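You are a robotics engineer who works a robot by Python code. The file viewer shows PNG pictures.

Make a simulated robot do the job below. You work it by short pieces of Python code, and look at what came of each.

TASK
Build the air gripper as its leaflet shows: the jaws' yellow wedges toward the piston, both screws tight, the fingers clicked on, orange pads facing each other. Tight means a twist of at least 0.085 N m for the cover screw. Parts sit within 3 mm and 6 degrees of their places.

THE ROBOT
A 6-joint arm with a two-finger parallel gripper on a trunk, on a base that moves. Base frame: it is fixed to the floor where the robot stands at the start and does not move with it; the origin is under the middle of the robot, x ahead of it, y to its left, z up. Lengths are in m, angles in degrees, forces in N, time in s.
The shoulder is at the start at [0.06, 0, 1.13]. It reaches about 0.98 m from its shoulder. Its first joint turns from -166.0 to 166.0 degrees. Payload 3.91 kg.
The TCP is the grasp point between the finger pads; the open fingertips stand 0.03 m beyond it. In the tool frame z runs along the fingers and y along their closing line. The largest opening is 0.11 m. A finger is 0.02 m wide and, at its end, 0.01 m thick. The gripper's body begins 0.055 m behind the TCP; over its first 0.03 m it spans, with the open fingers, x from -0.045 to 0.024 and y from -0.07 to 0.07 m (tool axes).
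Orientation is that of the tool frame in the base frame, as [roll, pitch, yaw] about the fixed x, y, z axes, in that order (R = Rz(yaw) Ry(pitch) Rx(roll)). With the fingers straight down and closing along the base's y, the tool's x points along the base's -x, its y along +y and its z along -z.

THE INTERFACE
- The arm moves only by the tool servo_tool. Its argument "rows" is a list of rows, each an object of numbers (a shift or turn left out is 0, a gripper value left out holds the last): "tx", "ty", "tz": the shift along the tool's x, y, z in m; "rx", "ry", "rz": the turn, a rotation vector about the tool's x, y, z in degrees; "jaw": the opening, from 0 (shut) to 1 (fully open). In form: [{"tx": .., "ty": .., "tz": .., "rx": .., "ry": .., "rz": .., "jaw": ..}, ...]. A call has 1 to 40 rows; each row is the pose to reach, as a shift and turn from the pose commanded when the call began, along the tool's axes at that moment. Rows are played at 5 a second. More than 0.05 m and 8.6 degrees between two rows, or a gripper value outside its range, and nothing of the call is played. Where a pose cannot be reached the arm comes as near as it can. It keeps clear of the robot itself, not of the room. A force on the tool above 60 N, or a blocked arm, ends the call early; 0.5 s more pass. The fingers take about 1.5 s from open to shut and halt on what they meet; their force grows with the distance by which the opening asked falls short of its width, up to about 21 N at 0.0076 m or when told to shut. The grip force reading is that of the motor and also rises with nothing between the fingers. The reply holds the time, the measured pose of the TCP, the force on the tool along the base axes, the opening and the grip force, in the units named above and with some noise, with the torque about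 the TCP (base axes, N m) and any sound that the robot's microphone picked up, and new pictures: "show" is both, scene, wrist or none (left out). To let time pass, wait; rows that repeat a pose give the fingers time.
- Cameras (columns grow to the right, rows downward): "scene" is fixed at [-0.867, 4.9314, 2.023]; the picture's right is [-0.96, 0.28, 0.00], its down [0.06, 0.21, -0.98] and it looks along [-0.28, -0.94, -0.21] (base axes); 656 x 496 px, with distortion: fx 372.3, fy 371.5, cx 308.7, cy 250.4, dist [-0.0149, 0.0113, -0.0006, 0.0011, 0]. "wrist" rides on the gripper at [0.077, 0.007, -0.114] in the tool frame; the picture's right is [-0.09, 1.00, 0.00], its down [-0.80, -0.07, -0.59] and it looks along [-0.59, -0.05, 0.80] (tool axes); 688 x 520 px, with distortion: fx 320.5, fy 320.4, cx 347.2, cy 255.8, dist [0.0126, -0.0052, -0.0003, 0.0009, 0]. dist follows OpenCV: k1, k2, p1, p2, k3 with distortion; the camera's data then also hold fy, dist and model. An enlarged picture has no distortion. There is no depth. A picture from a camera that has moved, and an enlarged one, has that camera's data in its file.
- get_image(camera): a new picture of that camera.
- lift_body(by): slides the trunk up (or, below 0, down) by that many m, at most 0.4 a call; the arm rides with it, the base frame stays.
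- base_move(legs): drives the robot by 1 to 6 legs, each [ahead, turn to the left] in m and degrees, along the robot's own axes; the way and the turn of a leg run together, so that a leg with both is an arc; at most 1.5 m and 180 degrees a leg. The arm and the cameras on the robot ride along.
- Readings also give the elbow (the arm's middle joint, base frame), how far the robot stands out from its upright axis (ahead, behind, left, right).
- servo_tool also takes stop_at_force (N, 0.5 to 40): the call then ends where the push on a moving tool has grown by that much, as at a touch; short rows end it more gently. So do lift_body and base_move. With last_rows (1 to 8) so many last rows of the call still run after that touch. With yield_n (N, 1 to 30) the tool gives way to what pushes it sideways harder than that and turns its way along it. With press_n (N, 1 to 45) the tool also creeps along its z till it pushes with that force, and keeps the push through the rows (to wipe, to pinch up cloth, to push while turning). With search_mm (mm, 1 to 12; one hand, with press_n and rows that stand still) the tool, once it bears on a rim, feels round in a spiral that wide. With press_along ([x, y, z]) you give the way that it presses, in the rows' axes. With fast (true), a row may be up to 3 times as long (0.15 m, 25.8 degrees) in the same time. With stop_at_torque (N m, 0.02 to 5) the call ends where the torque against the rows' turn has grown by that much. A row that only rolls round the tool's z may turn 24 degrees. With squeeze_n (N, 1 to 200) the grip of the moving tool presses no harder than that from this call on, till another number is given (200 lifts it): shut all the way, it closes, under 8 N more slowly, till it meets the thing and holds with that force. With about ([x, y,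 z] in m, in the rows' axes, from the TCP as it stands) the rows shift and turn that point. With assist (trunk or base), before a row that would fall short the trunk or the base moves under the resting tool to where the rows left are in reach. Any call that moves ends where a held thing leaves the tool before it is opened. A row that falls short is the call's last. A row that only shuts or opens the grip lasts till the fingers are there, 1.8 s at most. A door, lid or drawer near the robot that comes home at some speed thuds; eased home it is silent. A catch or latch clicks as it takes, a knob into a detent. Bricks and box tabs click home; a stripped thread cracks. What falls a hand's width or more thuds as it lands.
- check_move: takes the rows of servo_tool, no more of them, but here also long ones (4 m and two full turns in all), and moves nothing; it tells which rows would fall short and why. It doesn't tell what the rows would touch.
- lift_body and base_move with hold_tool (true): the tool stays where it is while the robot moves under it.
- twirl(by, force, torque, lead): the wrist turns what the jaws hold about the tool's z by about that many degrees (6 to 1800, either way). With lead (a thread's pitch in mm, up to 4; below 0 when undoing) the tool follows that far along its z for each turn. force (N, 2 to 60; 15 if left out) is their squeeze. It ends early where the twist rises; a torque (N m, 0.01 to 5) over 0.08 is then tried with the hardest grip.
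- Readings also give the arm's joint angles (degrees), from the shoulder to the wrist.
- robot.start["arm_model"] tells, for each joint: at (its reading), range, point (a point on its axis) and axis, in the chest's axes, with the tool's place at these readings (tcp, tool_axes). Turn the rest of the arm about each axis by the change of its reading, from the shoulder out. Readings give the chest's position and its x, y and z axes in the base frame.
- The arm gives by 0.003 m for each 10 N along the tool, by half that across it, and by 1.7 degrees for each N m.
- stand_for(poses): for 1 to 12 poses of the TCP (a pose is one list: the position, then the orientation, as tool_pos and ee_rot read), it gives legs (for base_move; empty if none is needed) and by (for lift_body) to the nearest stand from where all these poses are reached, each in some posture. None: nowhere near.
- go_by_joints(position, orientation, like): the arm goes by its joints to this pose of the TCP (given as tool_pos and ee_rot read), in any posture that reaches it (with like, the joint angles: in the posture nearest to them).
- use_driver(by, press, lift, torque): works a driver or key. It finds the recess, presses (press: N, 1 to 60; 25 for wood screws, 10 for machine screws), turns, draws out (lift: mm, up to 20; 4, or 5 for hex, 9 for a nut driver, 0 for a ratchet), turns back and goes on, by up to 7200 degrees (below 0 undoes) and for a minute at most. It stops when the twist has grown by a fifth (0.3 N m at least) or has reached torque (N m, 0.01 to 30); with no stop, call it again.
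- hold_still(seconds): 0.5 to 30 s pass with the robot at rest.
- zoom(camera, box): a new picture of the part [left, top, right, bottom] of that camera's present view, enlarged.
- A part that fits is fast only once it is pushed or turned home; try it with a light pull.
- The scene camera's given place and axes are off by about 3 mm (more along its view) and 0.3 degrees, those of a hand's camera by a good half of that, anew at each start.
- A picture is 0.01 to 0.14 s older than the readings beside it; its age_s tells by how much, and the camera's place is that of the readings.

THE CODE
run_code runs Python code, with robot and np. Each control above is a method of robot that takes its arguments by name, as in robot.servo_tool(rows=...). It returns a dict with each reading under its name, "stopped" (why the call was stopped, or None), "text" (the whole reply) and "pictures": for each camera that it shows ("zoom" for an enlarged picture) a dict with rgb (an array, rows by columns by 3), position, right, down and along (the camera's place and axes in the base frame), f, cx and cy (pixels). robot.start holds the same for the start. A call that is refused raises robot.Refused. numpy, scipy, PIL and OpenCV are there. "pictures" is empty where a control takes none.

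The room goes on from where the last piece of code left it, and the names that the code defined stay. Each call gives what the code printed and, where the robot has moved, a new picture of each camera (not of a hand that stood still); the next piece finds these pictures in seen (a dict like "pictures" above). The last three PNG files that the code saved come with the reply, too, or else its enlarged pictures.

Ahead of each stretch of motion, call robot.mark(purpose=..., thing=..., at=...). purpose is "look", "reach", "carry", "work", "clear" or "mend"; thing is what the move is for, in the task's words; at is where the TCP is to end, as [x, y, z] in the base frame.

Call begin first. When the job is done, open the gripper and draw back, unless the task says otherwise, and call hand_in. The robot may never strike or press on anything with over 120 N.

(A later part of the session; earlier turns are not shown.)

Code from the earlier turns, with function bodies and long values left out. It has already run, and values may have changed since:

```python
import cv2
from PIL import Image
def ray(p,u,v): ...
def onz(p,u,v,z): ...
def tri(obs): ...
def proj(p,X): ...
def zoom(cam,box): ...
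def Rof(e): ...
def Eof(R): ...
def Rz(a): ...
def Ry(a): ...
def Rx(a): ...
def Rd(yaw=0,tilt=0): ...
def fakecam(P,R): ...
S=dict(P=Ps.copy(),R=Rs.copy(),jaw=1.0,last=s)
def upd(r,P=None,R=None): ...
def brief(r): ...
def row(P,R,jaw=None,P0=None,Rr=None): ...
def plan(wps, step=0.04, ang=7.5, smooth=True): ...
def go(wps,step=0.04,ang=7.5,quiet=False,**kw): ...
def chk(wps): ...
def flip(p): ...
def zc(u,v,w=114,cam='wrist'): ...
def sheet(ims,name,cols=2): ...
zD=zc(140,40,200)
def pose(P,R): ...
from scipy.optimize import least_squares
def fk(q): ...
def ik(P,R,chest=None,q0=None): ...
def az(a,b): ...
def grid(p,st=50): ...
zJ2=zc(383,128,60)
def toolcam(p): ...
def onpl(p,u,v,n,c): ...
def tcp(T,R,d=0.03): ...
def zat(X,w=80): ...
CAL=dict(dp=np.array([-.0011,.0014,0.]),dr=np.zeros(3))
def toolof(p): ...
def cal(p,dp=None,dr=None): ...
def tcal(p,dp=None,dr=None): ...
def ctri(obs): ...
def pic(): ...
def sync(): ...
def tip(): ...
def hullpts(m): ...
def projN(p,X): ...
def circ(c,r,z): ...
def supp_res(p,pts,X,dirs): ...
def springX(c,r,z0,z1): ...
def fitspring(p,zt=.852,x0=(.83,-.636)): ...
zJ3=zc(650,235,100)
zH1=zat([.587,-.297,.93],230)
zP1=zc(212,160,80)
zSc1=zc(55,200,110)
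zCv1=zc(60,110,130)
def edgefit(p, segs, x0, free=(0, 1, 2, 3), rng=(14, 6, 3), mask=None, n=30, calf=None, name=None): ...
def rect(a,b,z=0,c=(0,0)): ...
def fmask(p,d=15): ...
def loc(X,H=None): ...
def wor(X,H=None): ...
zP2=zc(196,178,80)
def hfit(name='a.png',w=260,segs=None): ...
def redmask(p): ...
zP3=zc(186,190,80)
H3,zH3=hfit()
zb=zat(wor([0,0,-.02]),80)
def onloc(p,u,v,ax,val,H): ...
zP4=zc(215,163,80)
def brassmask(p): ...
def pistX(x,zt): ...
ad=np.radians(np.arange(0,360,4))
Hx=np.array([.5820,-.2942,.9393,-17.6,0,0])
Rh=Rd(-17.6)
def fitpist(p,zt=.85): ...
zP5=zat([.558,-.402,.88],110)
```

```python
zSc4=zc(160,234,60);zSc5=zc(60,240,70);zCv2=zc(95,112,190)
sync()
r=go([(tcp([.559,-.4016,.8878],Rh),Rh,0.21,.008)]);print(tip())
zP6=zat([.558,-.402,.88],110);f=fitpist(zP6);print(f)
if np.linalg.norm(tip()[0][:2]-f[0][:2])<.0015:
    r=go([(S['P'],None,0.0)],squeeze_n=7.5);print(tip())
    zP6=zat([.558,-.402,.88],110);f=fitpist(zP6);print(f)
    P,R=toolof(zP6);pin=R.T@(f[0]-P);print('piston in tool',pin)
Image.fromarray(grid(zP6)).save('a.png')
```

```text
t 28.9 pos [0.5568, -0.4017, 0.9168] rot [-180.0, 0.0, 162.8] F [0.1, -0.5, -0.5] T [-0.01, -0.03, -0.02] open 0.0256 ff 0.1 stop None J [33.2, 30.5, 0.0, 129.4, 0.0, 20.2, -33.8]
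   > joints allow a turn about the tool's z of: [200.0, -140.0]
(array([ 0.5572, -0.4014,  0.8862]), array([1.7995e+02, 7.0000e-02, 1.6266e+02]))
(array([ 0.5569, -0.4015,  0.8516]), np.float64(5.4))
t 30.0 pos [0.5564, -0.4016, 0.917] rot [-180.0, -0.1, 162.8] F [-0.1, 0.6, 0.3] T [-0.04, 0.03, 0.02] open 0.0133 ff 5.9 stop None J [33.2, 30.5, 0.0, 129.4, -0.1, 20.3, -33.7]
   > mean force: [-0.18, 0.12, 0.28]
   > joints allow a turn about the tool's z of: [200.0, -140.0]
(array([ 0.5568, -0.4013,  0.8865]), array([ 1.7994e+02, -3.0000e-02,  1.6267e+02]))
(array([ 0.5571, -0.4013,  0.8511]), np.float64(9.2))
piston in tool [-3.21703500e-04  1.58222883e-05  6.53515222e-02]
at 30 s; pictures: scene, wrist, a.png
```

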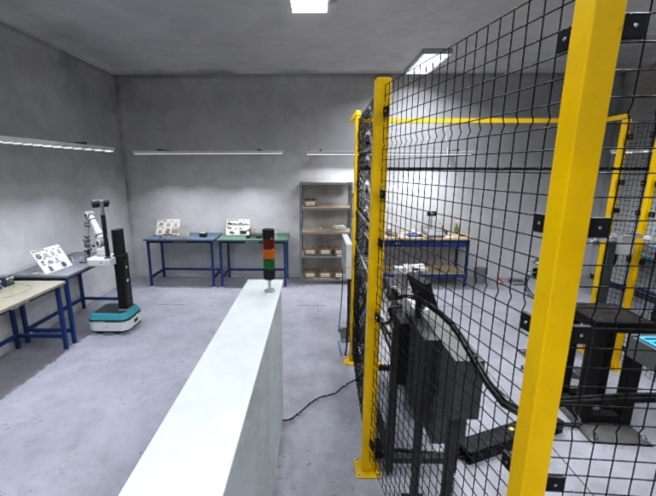

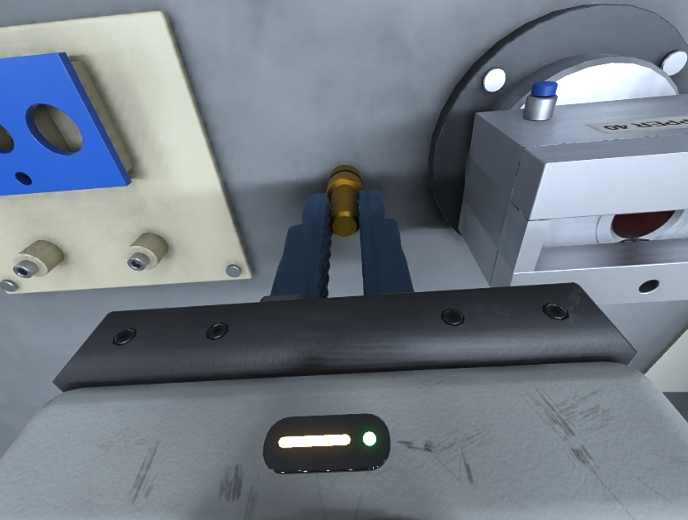

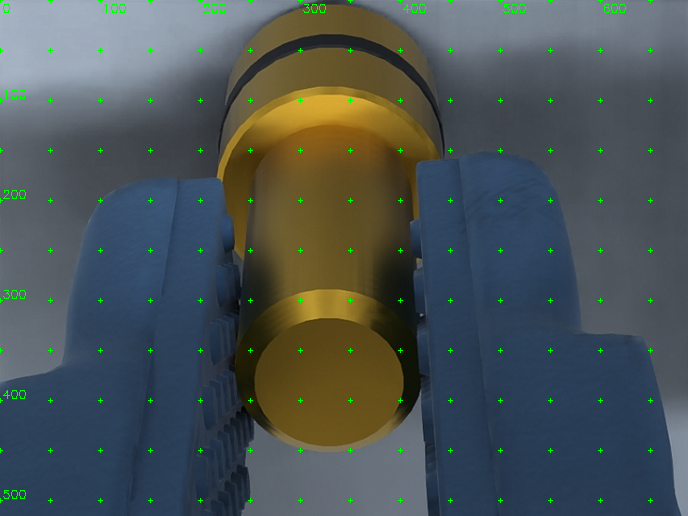

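```python
sync()
robot.mark(purpose='carry',thing='piston',at=list(tcp(wor([0,0,.003]),Rh)))
r=go([(tcp([.557,-.401,.95],Rh),Rh,None,.025),(tcp([.562,-.38,.992],Rh),Rh,None),(tcp(wor([0,-.012,.056]),Rh),Rh,None,.03),(tcp(wor([-.0003,0,.050]),Rh),Rh,None,.008),(tcp(wor([-.0003,0,.041]),Rh),Rh,None,.005)],squeeze_n=15);print(tip())
_fm=fmask
def fmask(p,d=15): return _fm(p,d)|(cv2.dilate(brassmask(p),np.ones((d,d),np.uint8))>0)
H3,zH3=hfit()
zP7=zc(345,200,110);Image.fromarray(grid(zP7)).save('b.png')
for p in (zP6,zP7):
    h=hullpts(brassmask(p));a=h[h[:,1]<=h[:,1].min()+1].mean(0);b=h[h[:,1]>=h[:,1].max()-1].mean(0)
    print(onpl(tcal(p),*a,[0,0,1],.0645).round(4),onpl(tcal(p),*b,[0,0,1],.015).round(4))
```

```text
t 32.7 pos [0.5828, -0.293, 1.0094] rot [179.9, -0.2, 162.2] F [0.0, 0.2, -0.9] T [0.0, -0.03, 0.0] open 0.0138 ff 12.8 stop None J [18.5, 12.1, 0.0, 137.0, 0.0, 31.0, -18.5]
   > joints allow a turn about the tool's z of: [190.0, -150.0]
(array([ 0.5829, -0.2935,  0.981 ]), array([-179.99,   -0.19,  162.15]))
H [  0.5816  -0.2937   0.9403 -17.6405] 0.26 76 tip in housing [0.0012 0.0006 0.0407]
[0.0092 0.0008 0.0645] [-0.0075 -0.0005  0.015 ]
[0.0121 0.0075 0.0645] [-0.0075 -0.0004  0.015 ]
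at 33 s; pictures: scene, wrist, a.png, b.png
```

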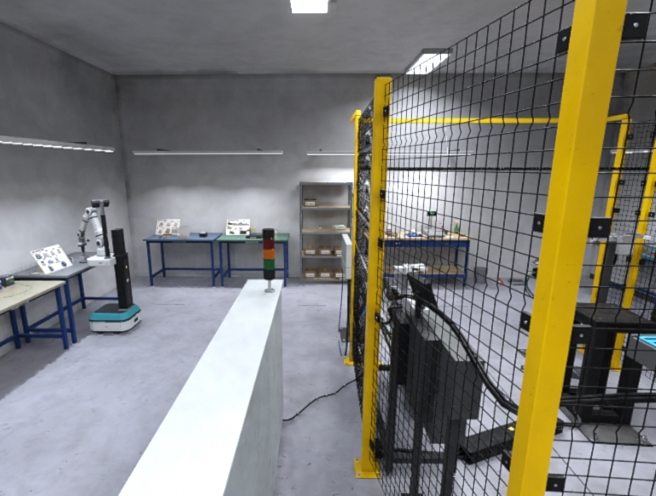

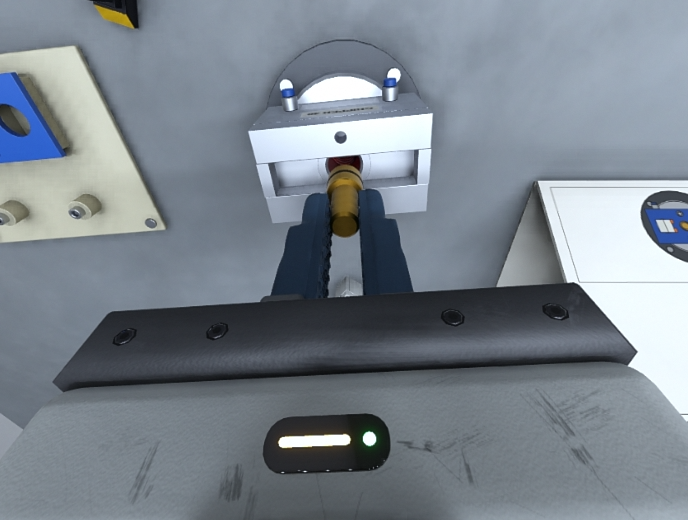

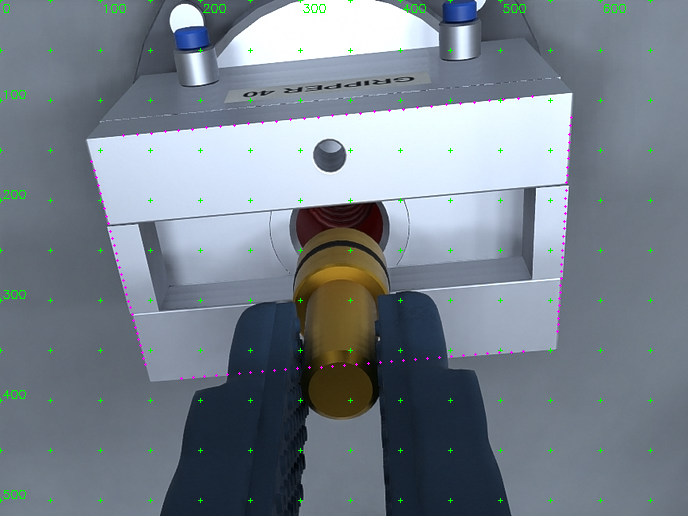

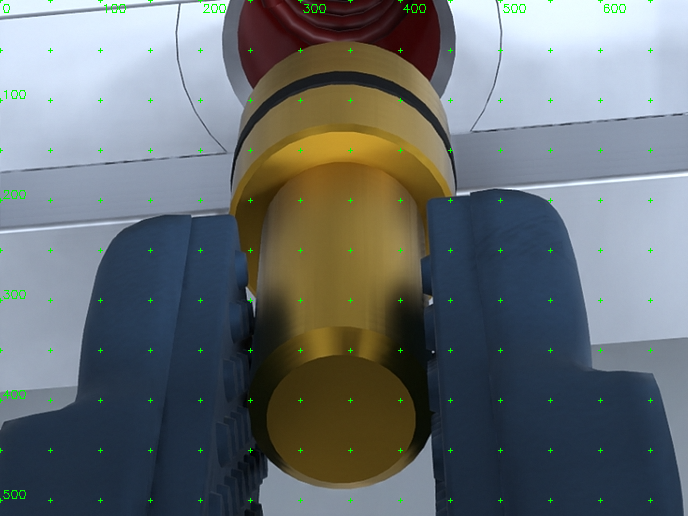

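```python
sync()
r=go([(tcp(wor([-.0005,0,.0395],H3),Rh),Rh,None,.0015),(tcp(wor([-.0005,0,.026],H3),Rh),Rh,None,.0025)],stop_at_force=5);print(tip())
H3,zH3=hfit()
```

```text
t 34.6 pos [0.5811, -0.2922, 0.9962] rot [179.9, -0.1, 162.2] F [-0.6, -0.8, -1.7] T [0.0, 0.0, -0.03] open 0.0138 ff 12.7 stop None J [18.7, 13.8, 0.0, 138.0, 0.0, 28.4, -18.7]
   > joints allow a turn about the tool's z of: [190.0, -150.0]
(array([ 0.5798, -0.2926,  0.9664]), array([-1.7998e+02, -7.0000e-02,  1.6225e+02]))
H [  0.5815  -0.2933   0.9392 -17.5681] 0.26 70 tip in housing [-0.0019  0.0001  0.0272]
at 35 s; pictures: scene, wrist, a.png
```

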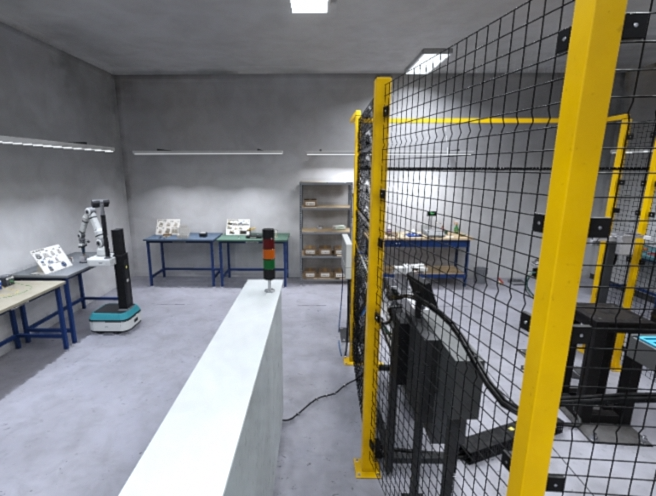

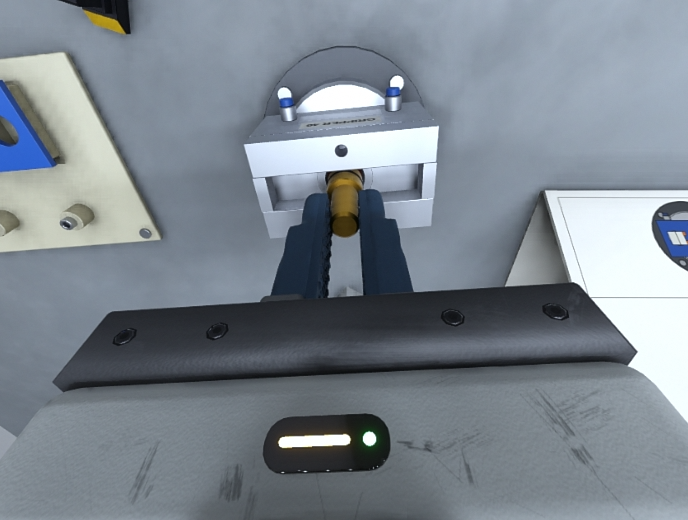

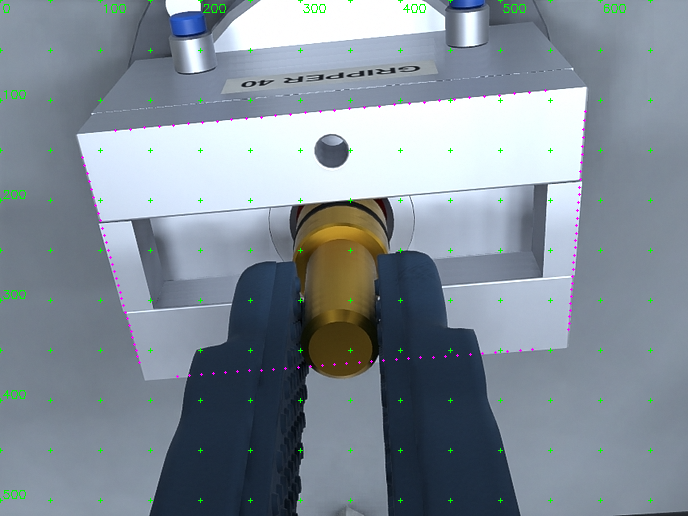

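```python
sync()
r=go([(tcp(wor([-.0012,0,.020],H3),Rh),Rh,None,.003),(tcp(wor([-.001,0,.002],H3),Rh),Rh,None,.003)],stop_at_force=7);print(tip())
H3,zH3=hfit()
```

```text
t 36.9 pos [0.5796, -0.2934, 0.9717] rot [179.8, -0.3, 162.8] F [1.5, 2.8, -1.1] T [0.08, -0.04, 0.01] open 0.0138 ff 12.9 stop None J [18.9, 17.6, 0.0, 138.5, 0.3, 24.1, -19.7]
   > joints allow a turn about the tool's z of: [190.0, -150.0]
(array([ 0.5806, -0.2937,  0.942 ]), array([ 1.7986e+02, -1.3000e-01,  1.6283e+02]))
H [  0.5822  -0.2938   0.94   -17.4755] 0.21 66 tip in housing [-0.0016 -0.0004  0.002 ]
at 37 s; pictures: scene, wrist, a.png
```

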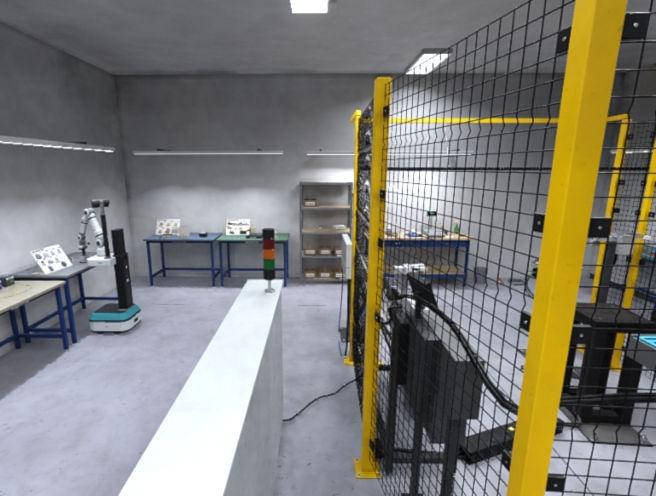

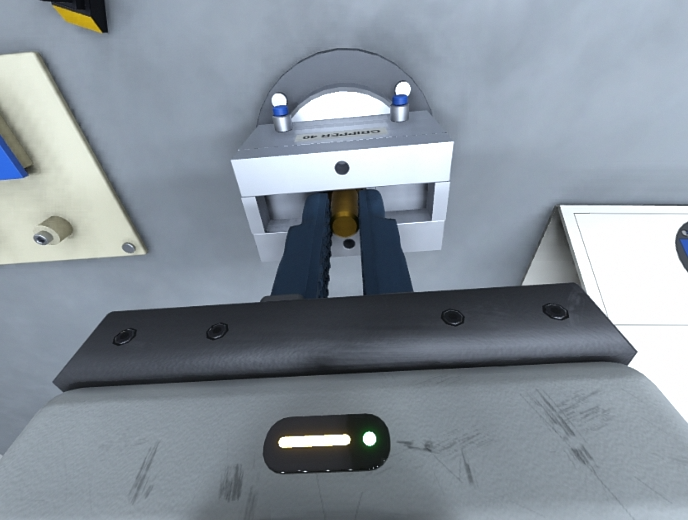

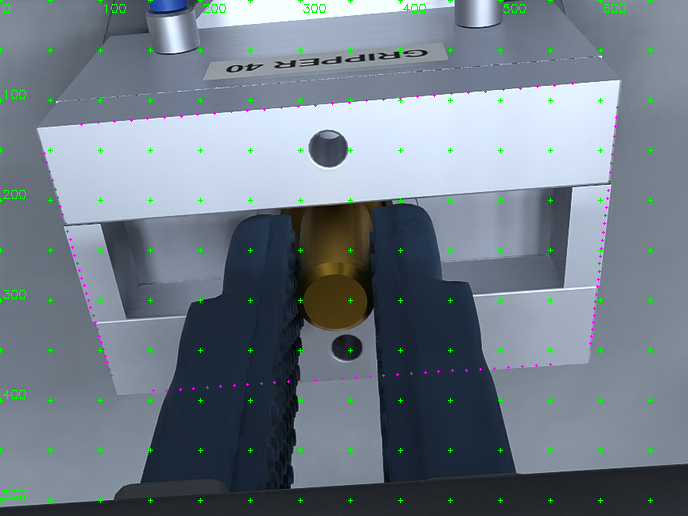

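```python
HS=rect(.0288,.04965);CAL['dp']=np.array([-.0029,.00135,.0035])
zJ1=zc(85,25,90)
sheet([grid(zJ1),grid(zJ3)],'a.png')
p=cal(zJ2)
A,B,C=[onz(p,u,v,.85) for u,v in [(318,125),(419,142),(258,241)]]
print(A,B,C,az(A,B),az(A,C),np.linalg.norm(A-B),np.linalg.norm(A-C))
J2=np.array([*((A+B)/2),az(A,C),0,0])
for n,uv,ax,val in [('wedge low',(321,146),0,0),('wedge top',(310,214),1,-.01),('back top',(262,299),1,-.01),('post front top L',(329,374),1,-.006),('post back top L',(310,406),1,-.006),('collar front top',(319,261),1,-.0075),('collar back top',(286,320),1,-.0075)]:
    print(n,onloc(zJ2,*uv,ax,val,J2))
```

```text
[ 0.97383444 -0.539655    0.85      ] [ 0.98827606 -0.52653248  0.85      ] [ 0.99460438 -0.5623864   0.85      ] 42.26015101790309 -47.581680148132016 0.01951310080673462 0.030791345558253025
wedge low [ 0.     -0.0096  0.0045]
wedge top [ 0.0064 -0.01    0.014 ]
back top [ 0.0308 -0.01    0.013 ]
post front top L [ 0.0135 -0.006   0.0421]
post back top L [ 0.0228 -0.006   0.0419]
collar front top [ 0.0099 -0.0075  0.0209]
collar back top [ 0.0265 -0.0075  0.0206]
at 37 s; pictures: a.png
```

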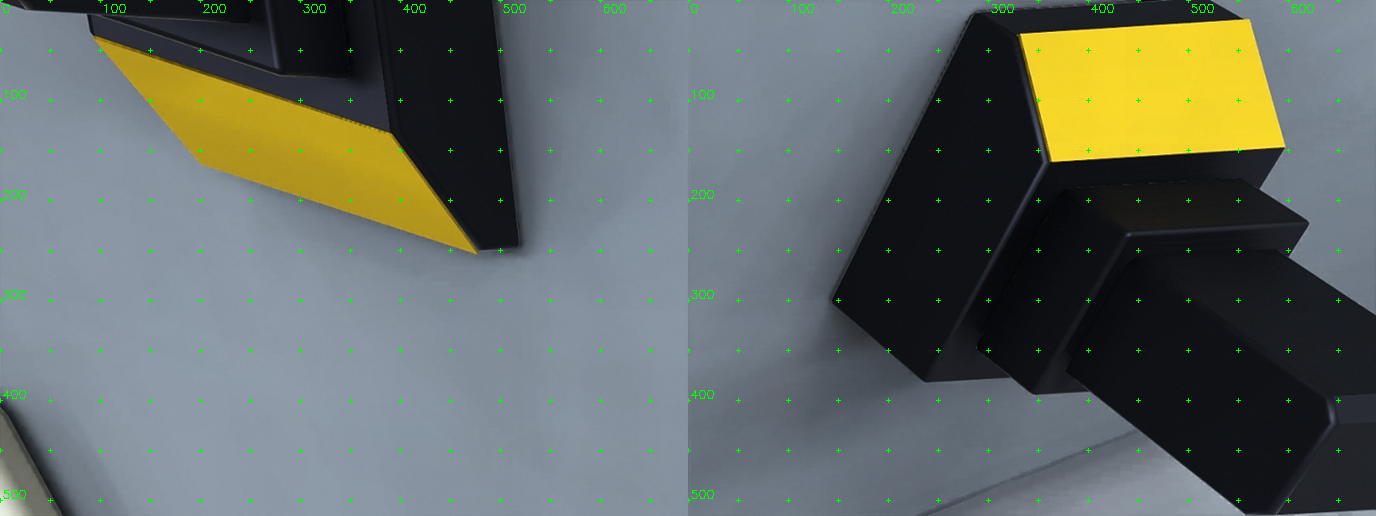

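```python
p=cal(zJ1)
A,B=[onz(p,u,v,.8545) for u,v in [(200,163),(478,253)]];print('jaw1',A,B,az(A,B),np.linalg.norm(A-B))
J1=np.array([*((A+B)/2)[:2],.85,az(A,B)+90,0,0]);print(J1,wor([.018,0,.042],J1))
p=cal(zJ3)
A,B=[onz(p,u,v,.8545) for u,v in [(331,35),(561,19)]];print('jaw2',A,B,az(A,B),np.linalg.norm(A-B))
A2,C=[onz(p,u,v,.85) for u,v in [(287,12),(144,300)]];print(A2,C,az(A2,C),np.linalg.norm(A2-C))
sheet([grid(zCv2),grid(zCv1),grid(zSc4),grid(zSc5)],'a.png')
```

```text
jaw1 [ 0.45259949 -0.414136    0.8545    ] [ 0.464758   -0.39912671  0.8545    ] 50.99023622364633 0.019316002268717776
[  0.45867874  -0.40663135   0.85       140.99023622   0.
   0.        ] [ 0.44469205 -0.3953012   0.892     ]
jaw2 [ 0.97369987 -0.53891662  0.8545    ] [ 0.9876834  -0.52582005  0.8545    ] 43.12405251470905 0.019158785910349595
[ 0.97326328 -0.53934497  0.85      ] [ 0.99411384 -0.56193074  0.85      ] -47.28765853670581 0.030738626980464215
at 37 s; pictures: a.png
```

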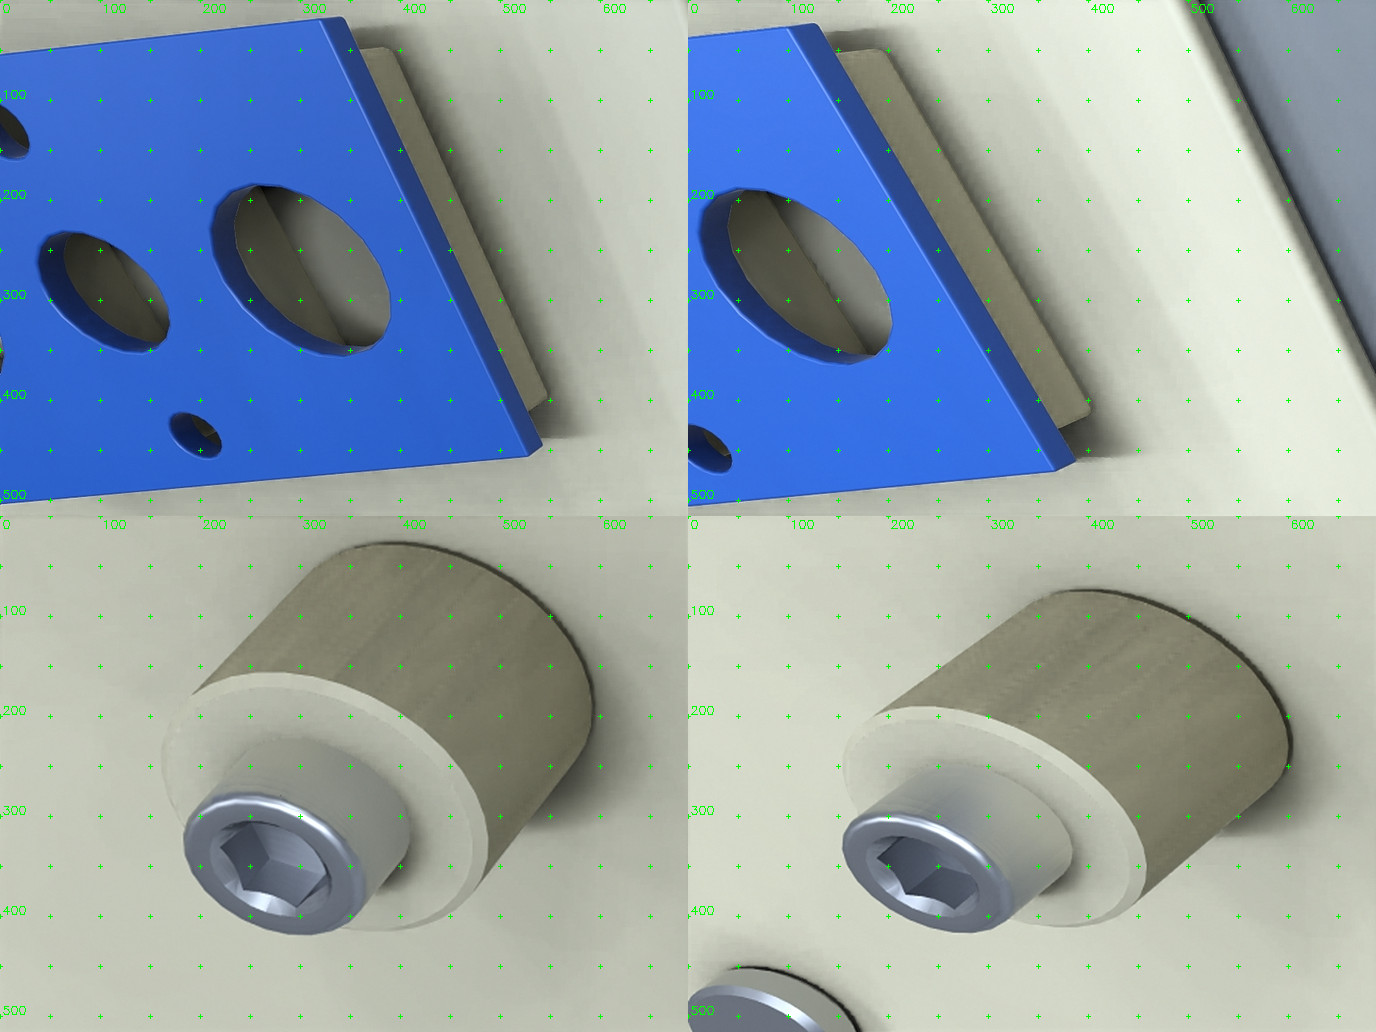

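```python
print(ctri([(zCv2,321,18),(zCv1,101,25)]),ctri([(zCv2,528,456),(zCv1,367,471)]))
p=cal(zCv2)
for z in (.868,.870,.872,.874):
    A,B=onz(p,321,18,z),onz(p,528,456,z);print(z,A.round(4),B.round(4),np.linalg.norm(A-B).round(4),az(A,B))
z=.872;A,B=onz(p,321,18,z),onz(p,528,456,z)
Cx=np.array([0,0,0,az(A,B),0,0]);Cx[:3]=(A+B)/2+Rz(Cx[3])@[0,-.0497,0]
def circfit(P):
    P=np.array(P)[:,:2];o=least_squares(lambda x:np.linalg.norm(P-x[:2],axis=1)-x[2],[*P.mean(0),.01]);return o.x.round(4)
print('big',circfit([loc(onz(p,u,v,z),Cx) for u,v in [(210,230),(262,183),(391,305),(342,356),(222,199),(382,339),(240,301)]]))
print('mid',circfit([loc(onz(p,u,v,z),Cx) for u,v in [(38,262),(70,231),(170,322),(139,352)]]))
print('small',circfit([loc(onz(p,u,v,z),Cx) for u,v in [(168,426),(184,412),(222,445),(207,459)]]))
print('thick',onloc(zCv2,543,446,1,.0497,Cx), 'rail',onloc(zCv2,548,396,2,-.018,Cx),onloc(zCv2,392,50,2,-.018,Cx))
print('screw1',ctri([(zSc4,272,352),(zSc1,504,302),(zD,309,126)]))
print('screw2',ctri([(zSc5,235,362),(zSc1,37,342),(zD,125,123)]))
print(Cx)
```

```text
(array([ 0.45361087, -0.48840291,  0.86804166]), [0.0003, 0.0003]) (array([ 0.50998309, -0.50295883,  0.87255638]), [0.0005, 0.0005])
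0.868 [ 0.4539 -0.4885  0.868 ] [ 0.5109 -0.5068  0.868 ] 0.0599 -17.852373821216016
0.87 [ 0.4543 -0.4872  0.87  ] [ 0.5107 -0.5053  0.87  ] 0.0592 -17.852373821215977
0.872 [ 0.4547 -0.4859  0.872 ] [ 0.5104 -0.5038  0.872 ] 0.0585 -17.852373821215995
0.874 [ 0.4551 -0.4846  0.874 ] [ 0.5102 -0.5023  0.874 ] 0.0579 -17.852373821216005
big [0.0001 0.0297 0.0118]
mid [ 0.0003 -0.0007  0.0084]
small [ 0.0216 -0.0009  0.0038]
thick [ 0.0294  0.0497 -0.0047] rail [ 0.0254  0.0457 -0.018 ] [-0.0247  0.0455 -0.018 ]
screw1 (array([ 0.5493884 , -0.53085436,  0.87740509]), [0.0013, 0.0003, 0.001])
screw2 (array([ 0.52803342, -0.59660034,  0.87838826]), [0.0014, 0.0003, 0.0011])
[  0.46733673  -0.54217333   0.872      -17.85237382   0.
   0.        ]
at 37 s; pictures: none, as the robot has not moved
```

```python
sync();Rj=Rd(-39)
for t in (22,25,28):
    R=Rd(-107.6,t);print(t,ik(tcp(wor([0,-.03,.012]),R),R),ik(tcp(wor([0,-.03,.06]),R),R),ik(tcp([.993,-.546,.877],Rd(-47.3,t)),Rd(-47.3,t)))
chk([(tcp(wor([0,0,.04]),Rh),Rh),(tcp([.4447,-.3953,.93],Rj),Rj),(tcp([.4447,-.3953,.874],Rj),Rj)])
robot.mark(purpose='clear',thing='piston',at=list(tcp(wor([0,0,.04]),Rh)))
r=go([(S['P'],None,0.24)],quiet=True)
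r=go([(tcp(wor([-.001,0,.04]),Rh),Rh,0.28,.02)])
H3,zH3=hfit('b.png');zb=zat(wor([0,0,.005]),80)
robot.mark(purpose='reach',thing='first jaw',at=list(tcp([.4447,-.3953,.874],Rj)))
r=go([(tcp([.53,-.335,.98],Rd(-26)),Rd(-26),None),(tcp([.455,-.388,.945],Rj),Rj,None),(tcp([.4447,-.3953,.92],Rj),Rj,None,.02),(tcp([.4447,-.3953,.90],Rj),Rj,None,.01)]);print(tip())
zJ4=zat([.4447,-.3953,.868],120);sheet([grid(zJ4),grid(zb)],'a.png')
```

```text
22 (array([  9.,  18.,   0., 141., -53.,  28., 129.]), 0.0) (array([  9.,  10.,   0., 139., -42.,  34., 117.]), 0.0) (array([14., 71.,  0., 46., -8., 43., 21.]), 0.0)
25 (array([  7.,  18.,   0., 141., -58.,  30., 136.]), 0.0) (array([  7.,  11.,   0., 140., -47.,  35., 123.]), 0.0) (array([ 14.,  69.,   0.,  51., -11.,  37.,  23.]), 0.0)
28 (array([  5.,  19.,   0., 141., -62.,  32., 142.]), 0.0) (array([  5.,  12.,   0., 140., -51.,  37., 129.]), 0.0) (array([ 14.,  67.,   0.,  55., -14.,  31.,  26.]), 0.0)
every row is in reach
t 38.6 pos [0.5814, -0.2947, 1.0077] rot [-179.7, 0.4, 162.3] F [-0.3, -0.1, 0.3] T [-0.01, 0.02, 0.0] open 0.0302 ff 0.1 stop None J [18.7, 12.1, 0.0, 137.6, -0.3, 29.8, -18.5]
   > joints allow a turn about the tool's z of: [190.0, -150.0]
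H [  0.5817  -0.2941   0.9392 -17.6359] 0.36 77 tip in housing [ 0.0002 -0.0012  0.0374]
t 40.8 pos [0.4456, -0.3939, 0.927] rot [180.0, 0.1, 140.9] F [-0.5, 0.0, 0.3] T [-0.04, -0.03, 0.0] open 0.0302 ff 0.0 stop None J [47.5, 24.1, 0.0, 140.4, 0.0, 15.4, -26.1]
   > joints allow a turn about the tool's z of: [200.0, -140.0]
(array([ 0.4461, -0.393 ,  0.8983]), array([1.7994e+02, 1.0000e-01, 1.4077e+02]))
at 41 s; pictures: scene, wrist, b.png, a.png
```

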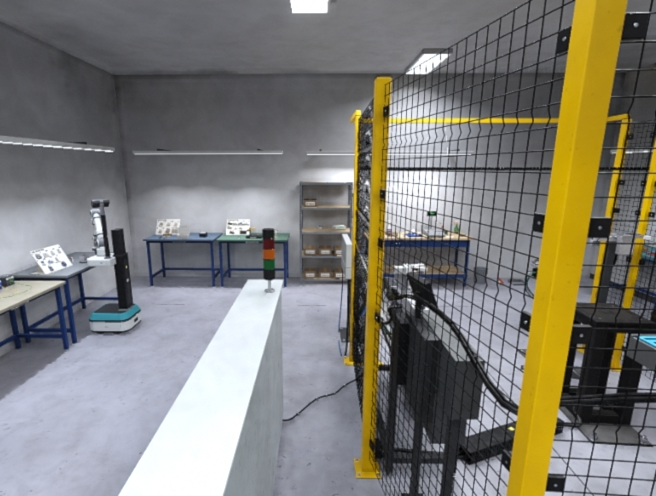

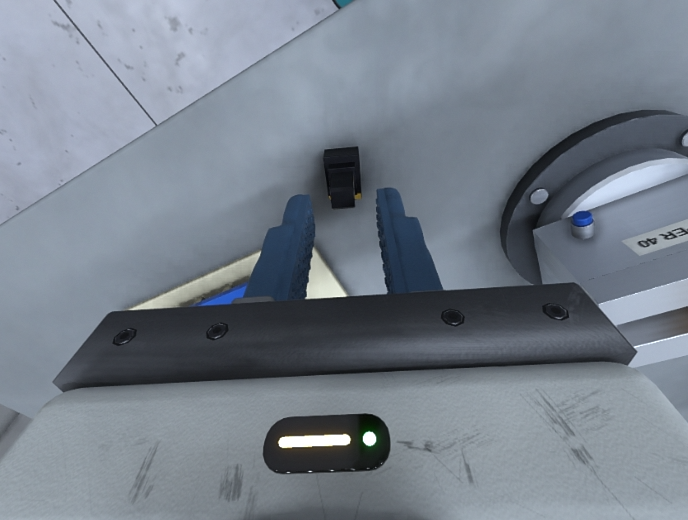

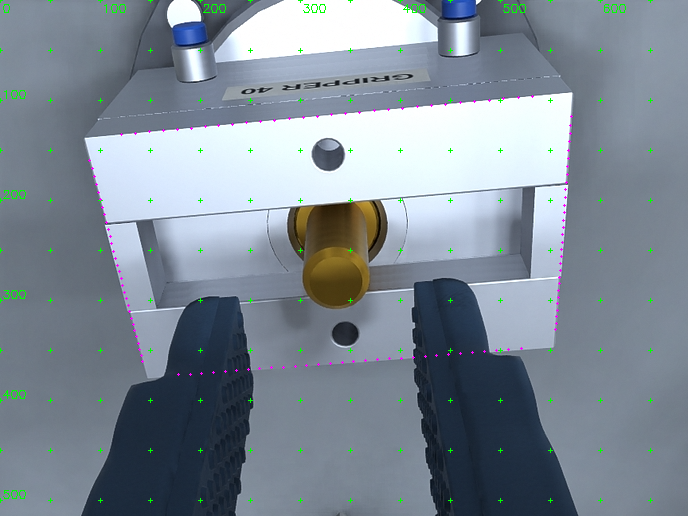

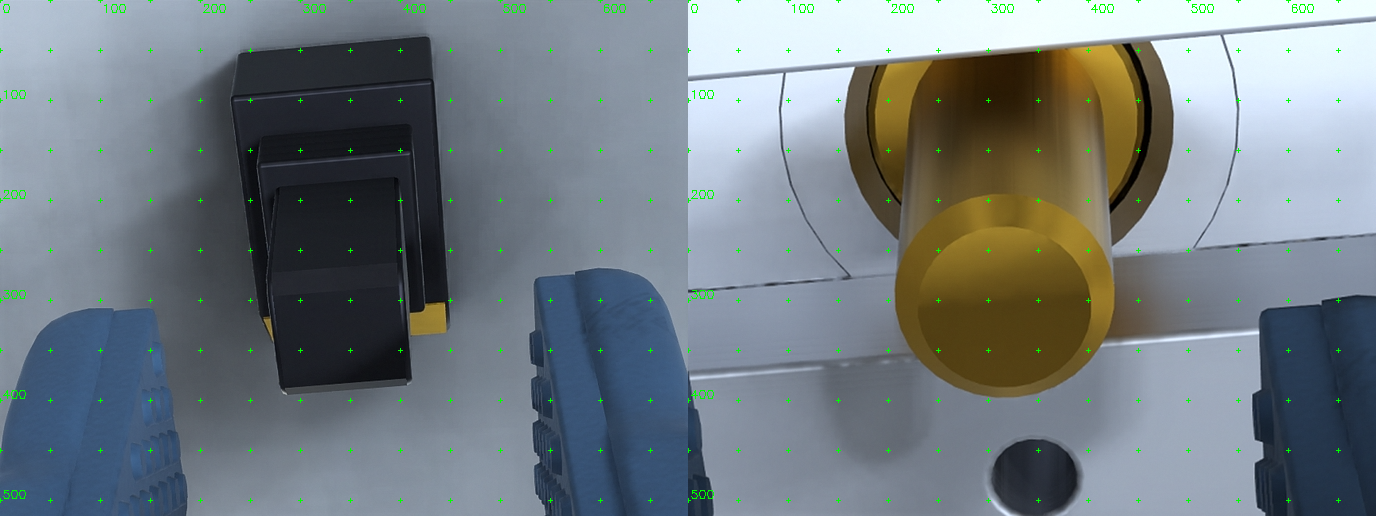

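```python
print('piston top',onloc(zb,316,307,0,0,H3), np.linalg.norm(onz(cal(zb),207,292,H3[2]+.0145)-onz(cal(zb),427,290,H3[2]+.0145)))
p=cal(zJ4)
A,B=[onz(p,u,v,.85) for u,v in [(237,53),(430,36)]];print(A,B,az(A,B),np.linalg.norm(A-B))
Jb=np.array([*((A+B)/2),az(A,B)-90,0,0])  # origin back-bottom edge, x toward the wedge
print('back top',onloc(zJ4,231,98,0,0,Jb),onloc(zJ4,434,80,0,0,Jb))
print('collar foot',onloc(zJ4,261,138,2,.0135,Jb),onloc(zJ4,411,124,2,.0135,Jb))
print('collar top',onloc(zJ4,258,166,0,.0045,Jb),onloc(zJ4,413,152,0,.0045,Jb), onloc(zJ4,425,311,2,.021,Jb))
print('post foot',onloc(zJ4,277,188,2,.021,Jb),onloc(zJ4,398,177,2,.021,Jb))
print('post top',[onloc(zJ4,u,v,2,.042,Jb) for u,v in [(271,296),(405,284),(411,380),(281,390)]])
print('wedge',onloc(zJ4,446,303,2,.0135,Jb),onloc(zJ4,447,333,2,.0045,Jb))
```

```text
piston top [-0.     -0.0001  0.0163] 0.01401286210771016
[ 0.42841635 -0.39284584  0.85      ] [ 0.44109159 -0.37729781  0.85      ] 50.812009892487204 0.020059982250023183
back top [ 0.     -0.0098  0.0134] [0.     0.01   0.0133]
collar foot [ 0.0042 -0.0074  0.0135] [0.0041 0.0075 0.0135]
collar top [ 0.0045 -0.0074  0.0201] [0.0045 0.0075 0.0199] [0.0207 0.0076 0.021 ]
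post foot [ 0.0065 -0.0058  0.021 ] [0.0064 0.0059 0.021 ]
post top [array([ 0.0079, -0.0056,  0.042 ]), array([0.0078, 0.0062, 0.042 ]), array([0.0172, 0.006 , 0.042 ]), array([ 0.0171, -0.0058,  0.042 ])]
wedge [0.0236 0.0098 0.0135] [0.0315 0.0097 0.0045]
at 41 s; pictures: none, as the robot has not moved
```

```python
J1=np.array([*wor([.0125,0,0],Jb),Jb[3],0,0]);print(J1)
sync();Rj=Rd(J1[3])
r=go([(tcp(wor([0,0,.025],J1),Rj),Rj,0.2,.008)]);print(tip())
r=go([(S['P'],None,0.0)],squeeze_n=7.5);print(tip())
JSb=[((-.0125,-.01,0),(-.0125,.01,0)),((-.0125,-.01,.0134),(-.0125,.01,.0134)),((-.0125,-.01,0),(-.0125,-.01,.0134)),((-.0125,.01,0),(-.0125,.01,.0134)),((.006,-.005,.0405),(.006,.005,.0405))]
zJ5=zc(345,200,110)
x,e,n=edgefit(zJ5,JSb,[*tip()[0][:2],.85,J1[3]],rng=(20,8,3),name='a.png');print(x,e,n)
P,R=toolof(zJ5);print('jaw in tool',R.T@(x[:3]-P))
```

```text
[  0.44444243  -0.39297016   0.85       -39.18799011   0.
   0.        ]
t 41.7 pos [0.4444, -0.3944, 0.9037] rot [180.0, 0.0, 140.9] F [0.3, 0.5, -1.3] T [-0.03, -0.01, -0.03] open 0.0225 ff 0.0 stop None J [47.8, 28.4, 0.0, 140.3, 0.0, 11.3, -26.4]
   > joints allow a turn about the tool's z of: [200.0, -150.0]
(array([ 0.4445, -0.3947,  0.8734]), array([1.7991e+02, 4.0000e-02, 1.4080e+02]))
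t 43.1 pos [0.4446, -0.3946, 0.9041] rot [180.0, 0.0, 140.9] F [0.2, 0.3, 0.6] T [0.05, -0.02, 0.0] open 0.012 ff 7.8 stop None J [47.8, 28.3, 0.0, 140.3, 0.0, 11.4, -26.4]
   > mean force: [-0.18, -0.19, 0.21]
   > joints allow a turn about the tool's z of: [200.0, -150.0]
(array([ 0.4447, -0.3948,  0.8738]), array([1.7991e+02, 3.0000e-02, 1.4080e+02]))
[  0.44502582  -0.39512121   0.84741122 -39.32022564   0.
   0.        ] 0.18 121
jaw in tool [-3.83977305e-04 -9.39131841e-05  5.64205040e-02]
at 43 s; pictures: scene, wrist, a.png
```

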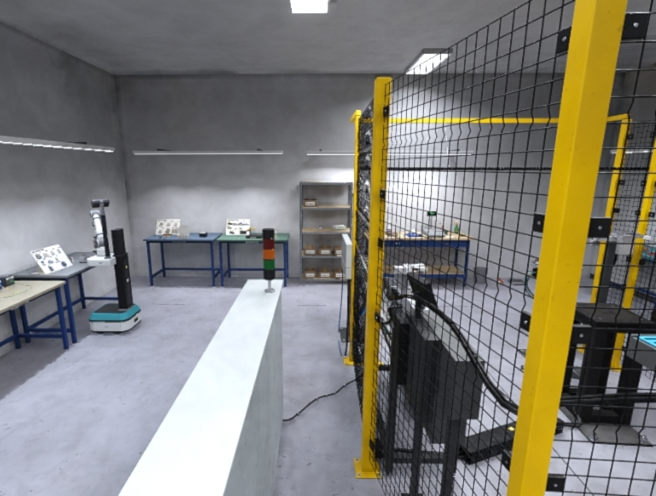

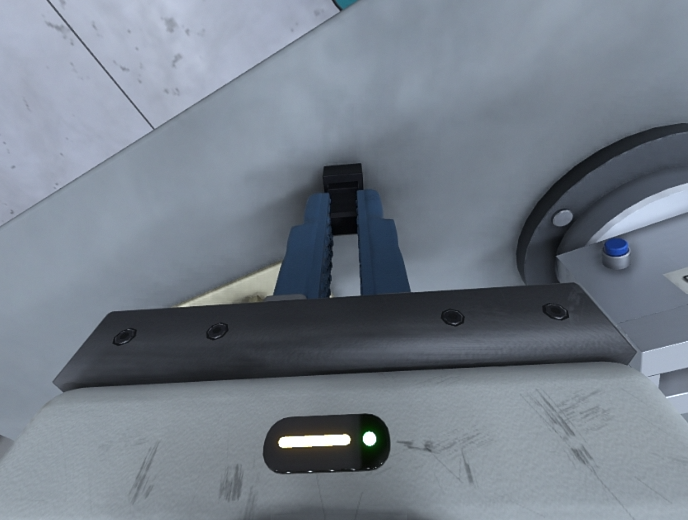

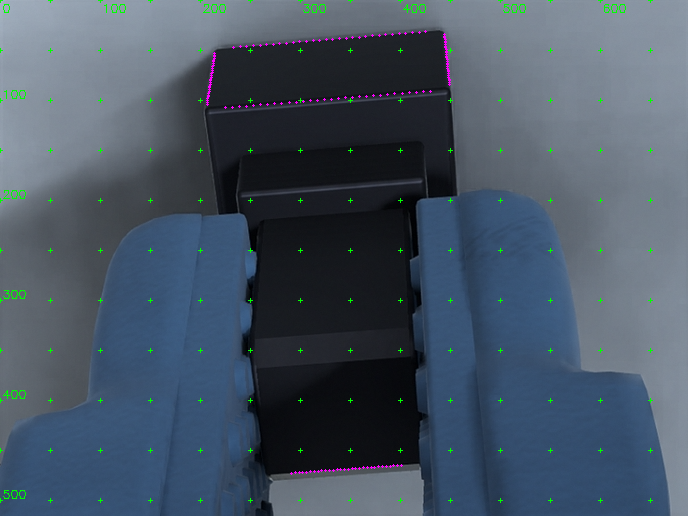

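```python
sync();Rk=Rd(-107.6)
robot.mark(purpose='carry',thing='first jaw',at=list(tcp(wor([0,.03,.011]),Rk)))
r=go([(tcp([.447,-.393,.91],Rj),Rj,None,.02),(tcp([.50,-.36,.985],Rd(-60)),Rd(-60),None),(tcp(wor([-.01,.02,.058]),Rd(-102)),Rd(-102),None),(tcp(wor([0,.0288,.045]),Rk),Rk,None,.01),(tcp(wor([0,.0288,.029]),Rk),Rk,None,.006)],squeeze_n=18);print(tip())
def darkmask(p):
    a=p['rgb'].astype(int);return cv2.morphologyEx((a.max(2)<45).astype(np.uint8),cv2.MORPH_OPEN,np.ones((5,5),np.uint8))
def fmask(p,d=15): return _fm(p,d)|(cv2.dilate(brassmask(p)|darkmask(p),np.ones((d,d),np.uint8))>0)
H3,zH3=hfit(w=300)
zJ6=zc(345,180,120);Image.fromarray(grid(zJ6)).save('b.png')
```

```text
t 46.7 pos [0.5912, -0.2671, 0.9984] rot [-180.0, 0.6, 72.3] F [-0.3, -0.2, -0.4] T [-0.03, -0.01, 0.01] open 0.0116 ff 16.9 stop None J [13.9, 12.9, 0.0, 139.0, -1.0, 28.1, 76.9]
   > joints allow a turn about the tool's z of: [90.0, -250.0]
(array([ 0.5893, -0.2695,  0.9676]), array([-179.92,    0.56,   72.33]))
H [  0.5796  -0.2949   0.9411 -17.543 ] 0.23 63 tip in housing [0.0016 0.0272 0.0265]
at 47 s; pictures: scene, wrist, a.png, b.png
```

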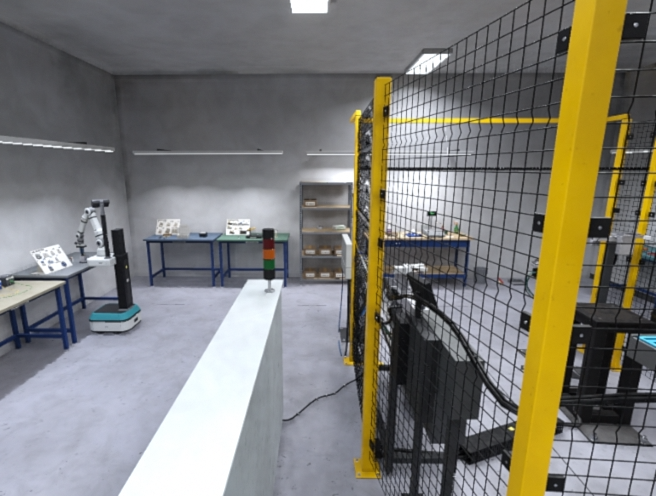

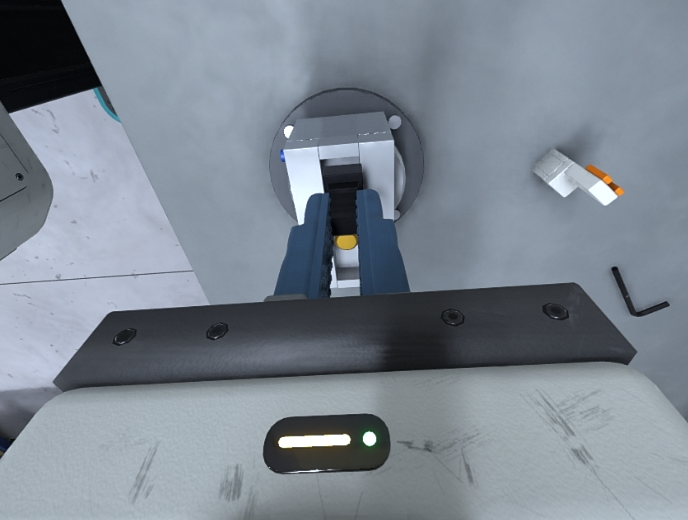

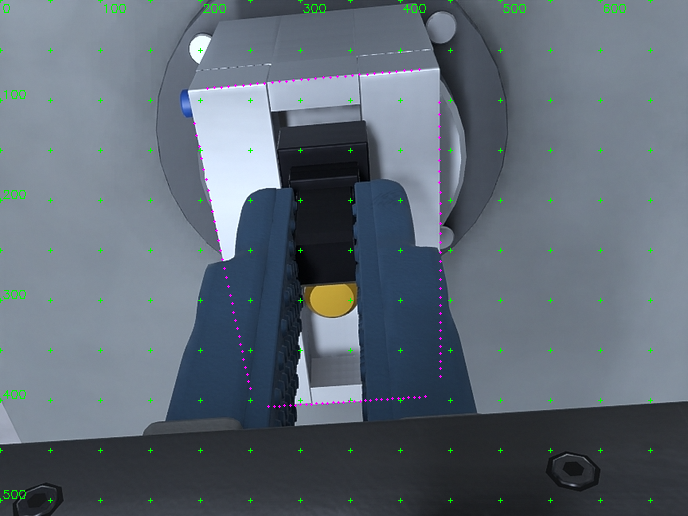

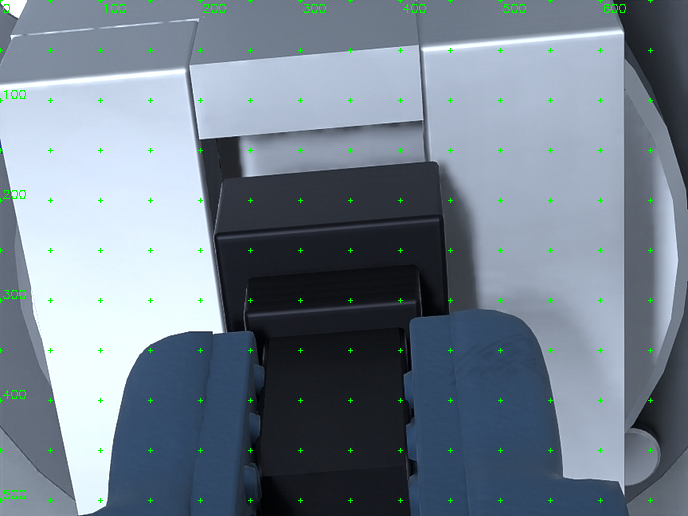

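```python
zF1b=zc(578,178,120)
print([onloc(zJ6,u,v,2,0,H3) for u,v in [(199,139),(423,120)]],[onloc(zJ6,u,v,2,.0023,H3) for u,v in [(222,179),(438,161)]])
sync()
r=go([(tcp(wor([0,.0290,.0258],H3),Rk),Rk,None,.002)]);print(tip())
H3,zH3=hfit(w=300)
zJ6=zc(345,180,120);Image.fromarray(grid(zJ6)).save('b.png')
```

```text
[array([-0.0103,  0.0429,  0.    ]), array([0.0105, 0.0428, 0.    ])] [array([-0.0084,  0.0398,  0.0023]), array([0.0116, 0.0397, 0.0023])]
t 47.6 pos [0.5878, -0.2652, 0.9975] rot [-179.9, 0.0, 72.3] F [0.5, 0.6, -0.3] T [-0.05, -0.03, -0.01] open 0.0116 ff 16.7 stop None J [13.9, 12.7, 0.0, 139.3, 0.0, 28.0, 75.9]
   > joints allow a turn about the tool's z of: [90.0, -240.0]
(array([ 0.5885, -0.2661,  0.9681]), array([-1.7993e+02, -2.0000e-02,  7.2290e+01]))
H [  0.5805  -0.2944   0.9416 -17.606 ] 0.24 60 tip in housing [-0.0009  0.0294  0.0265]
at 48 s; pictures: scene, wrist, a.png, b.png
```

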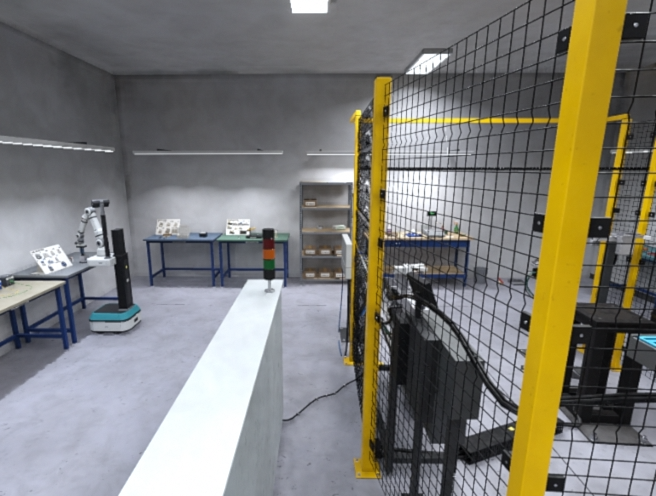

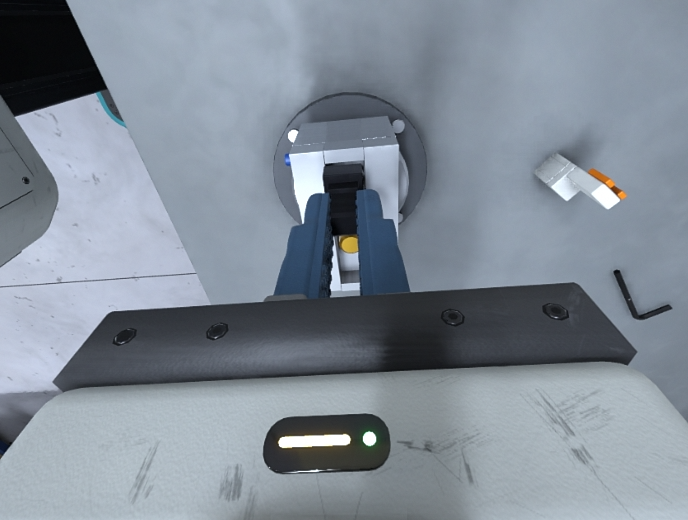

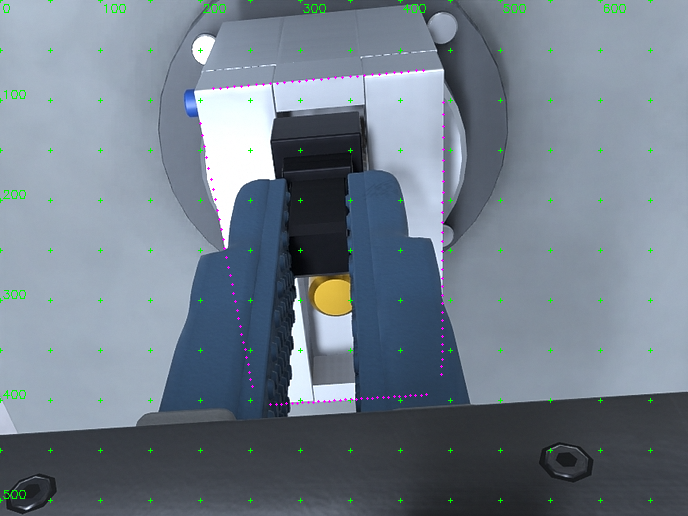

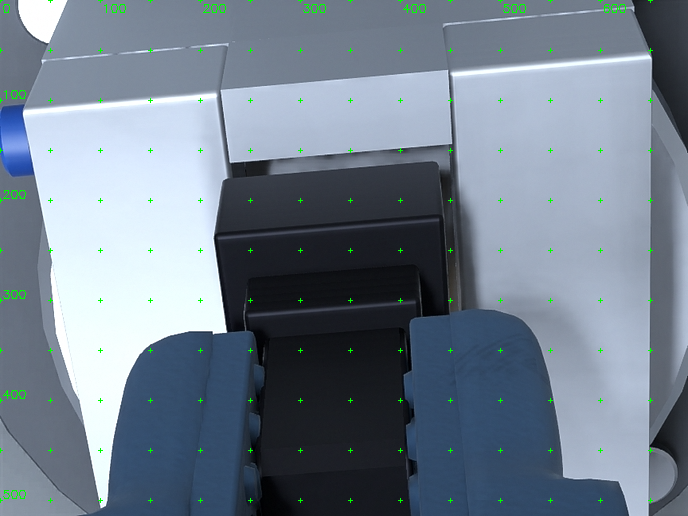

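```python
sync()
r=go([(tcp(wor([-.0002,.0293,.026],H3),Rk),None,None,.002),(tcp(wor([-.0002,.0293,.0085],H3),Rk),None,None,.0022)],stop_at_force=6);print(tip())
H3,zH3=hfit(w=300)
zJ6=zc(345,190,120);Image.fromarray(grid(zJ6)).save('b.png')
```

```text
t 49.1 pos [0.5906, -0.2623, 0.9955] rot [-179.9, 0.0, 72.3] F [0.2, 0.3, 1.1] T [-0.01, -0.03, 0.05] open 0.0116 ff 17.0 stop stopped in row 5: the force on the tool changed by as much as was asked; the commanded pose now lies on the row's line, as far along as the tool got J [13.7, 13.2, 0.0, 139.5, 0.1, 27.2, 76.1]
   > joints allow a turn about the tool's z of: [90.0, -240.0]
   > stopped in row 5: the force on the tool changed by as much as was asked; the commanded pose now lies on the row's line, as far along as the tool got
(array([ 0.5885, -0.2641,  0.9627]), array([1.7993e+02, 3.0000e-02, 7.2340e+01]))
H [  0.5796  -0.2932   0.9408 -17.5288] 0.22 61 tip in housing [-0.0003  0.0304  0.0219]
at 49 s; pictures: scene, wrist, a.png, b.png
```

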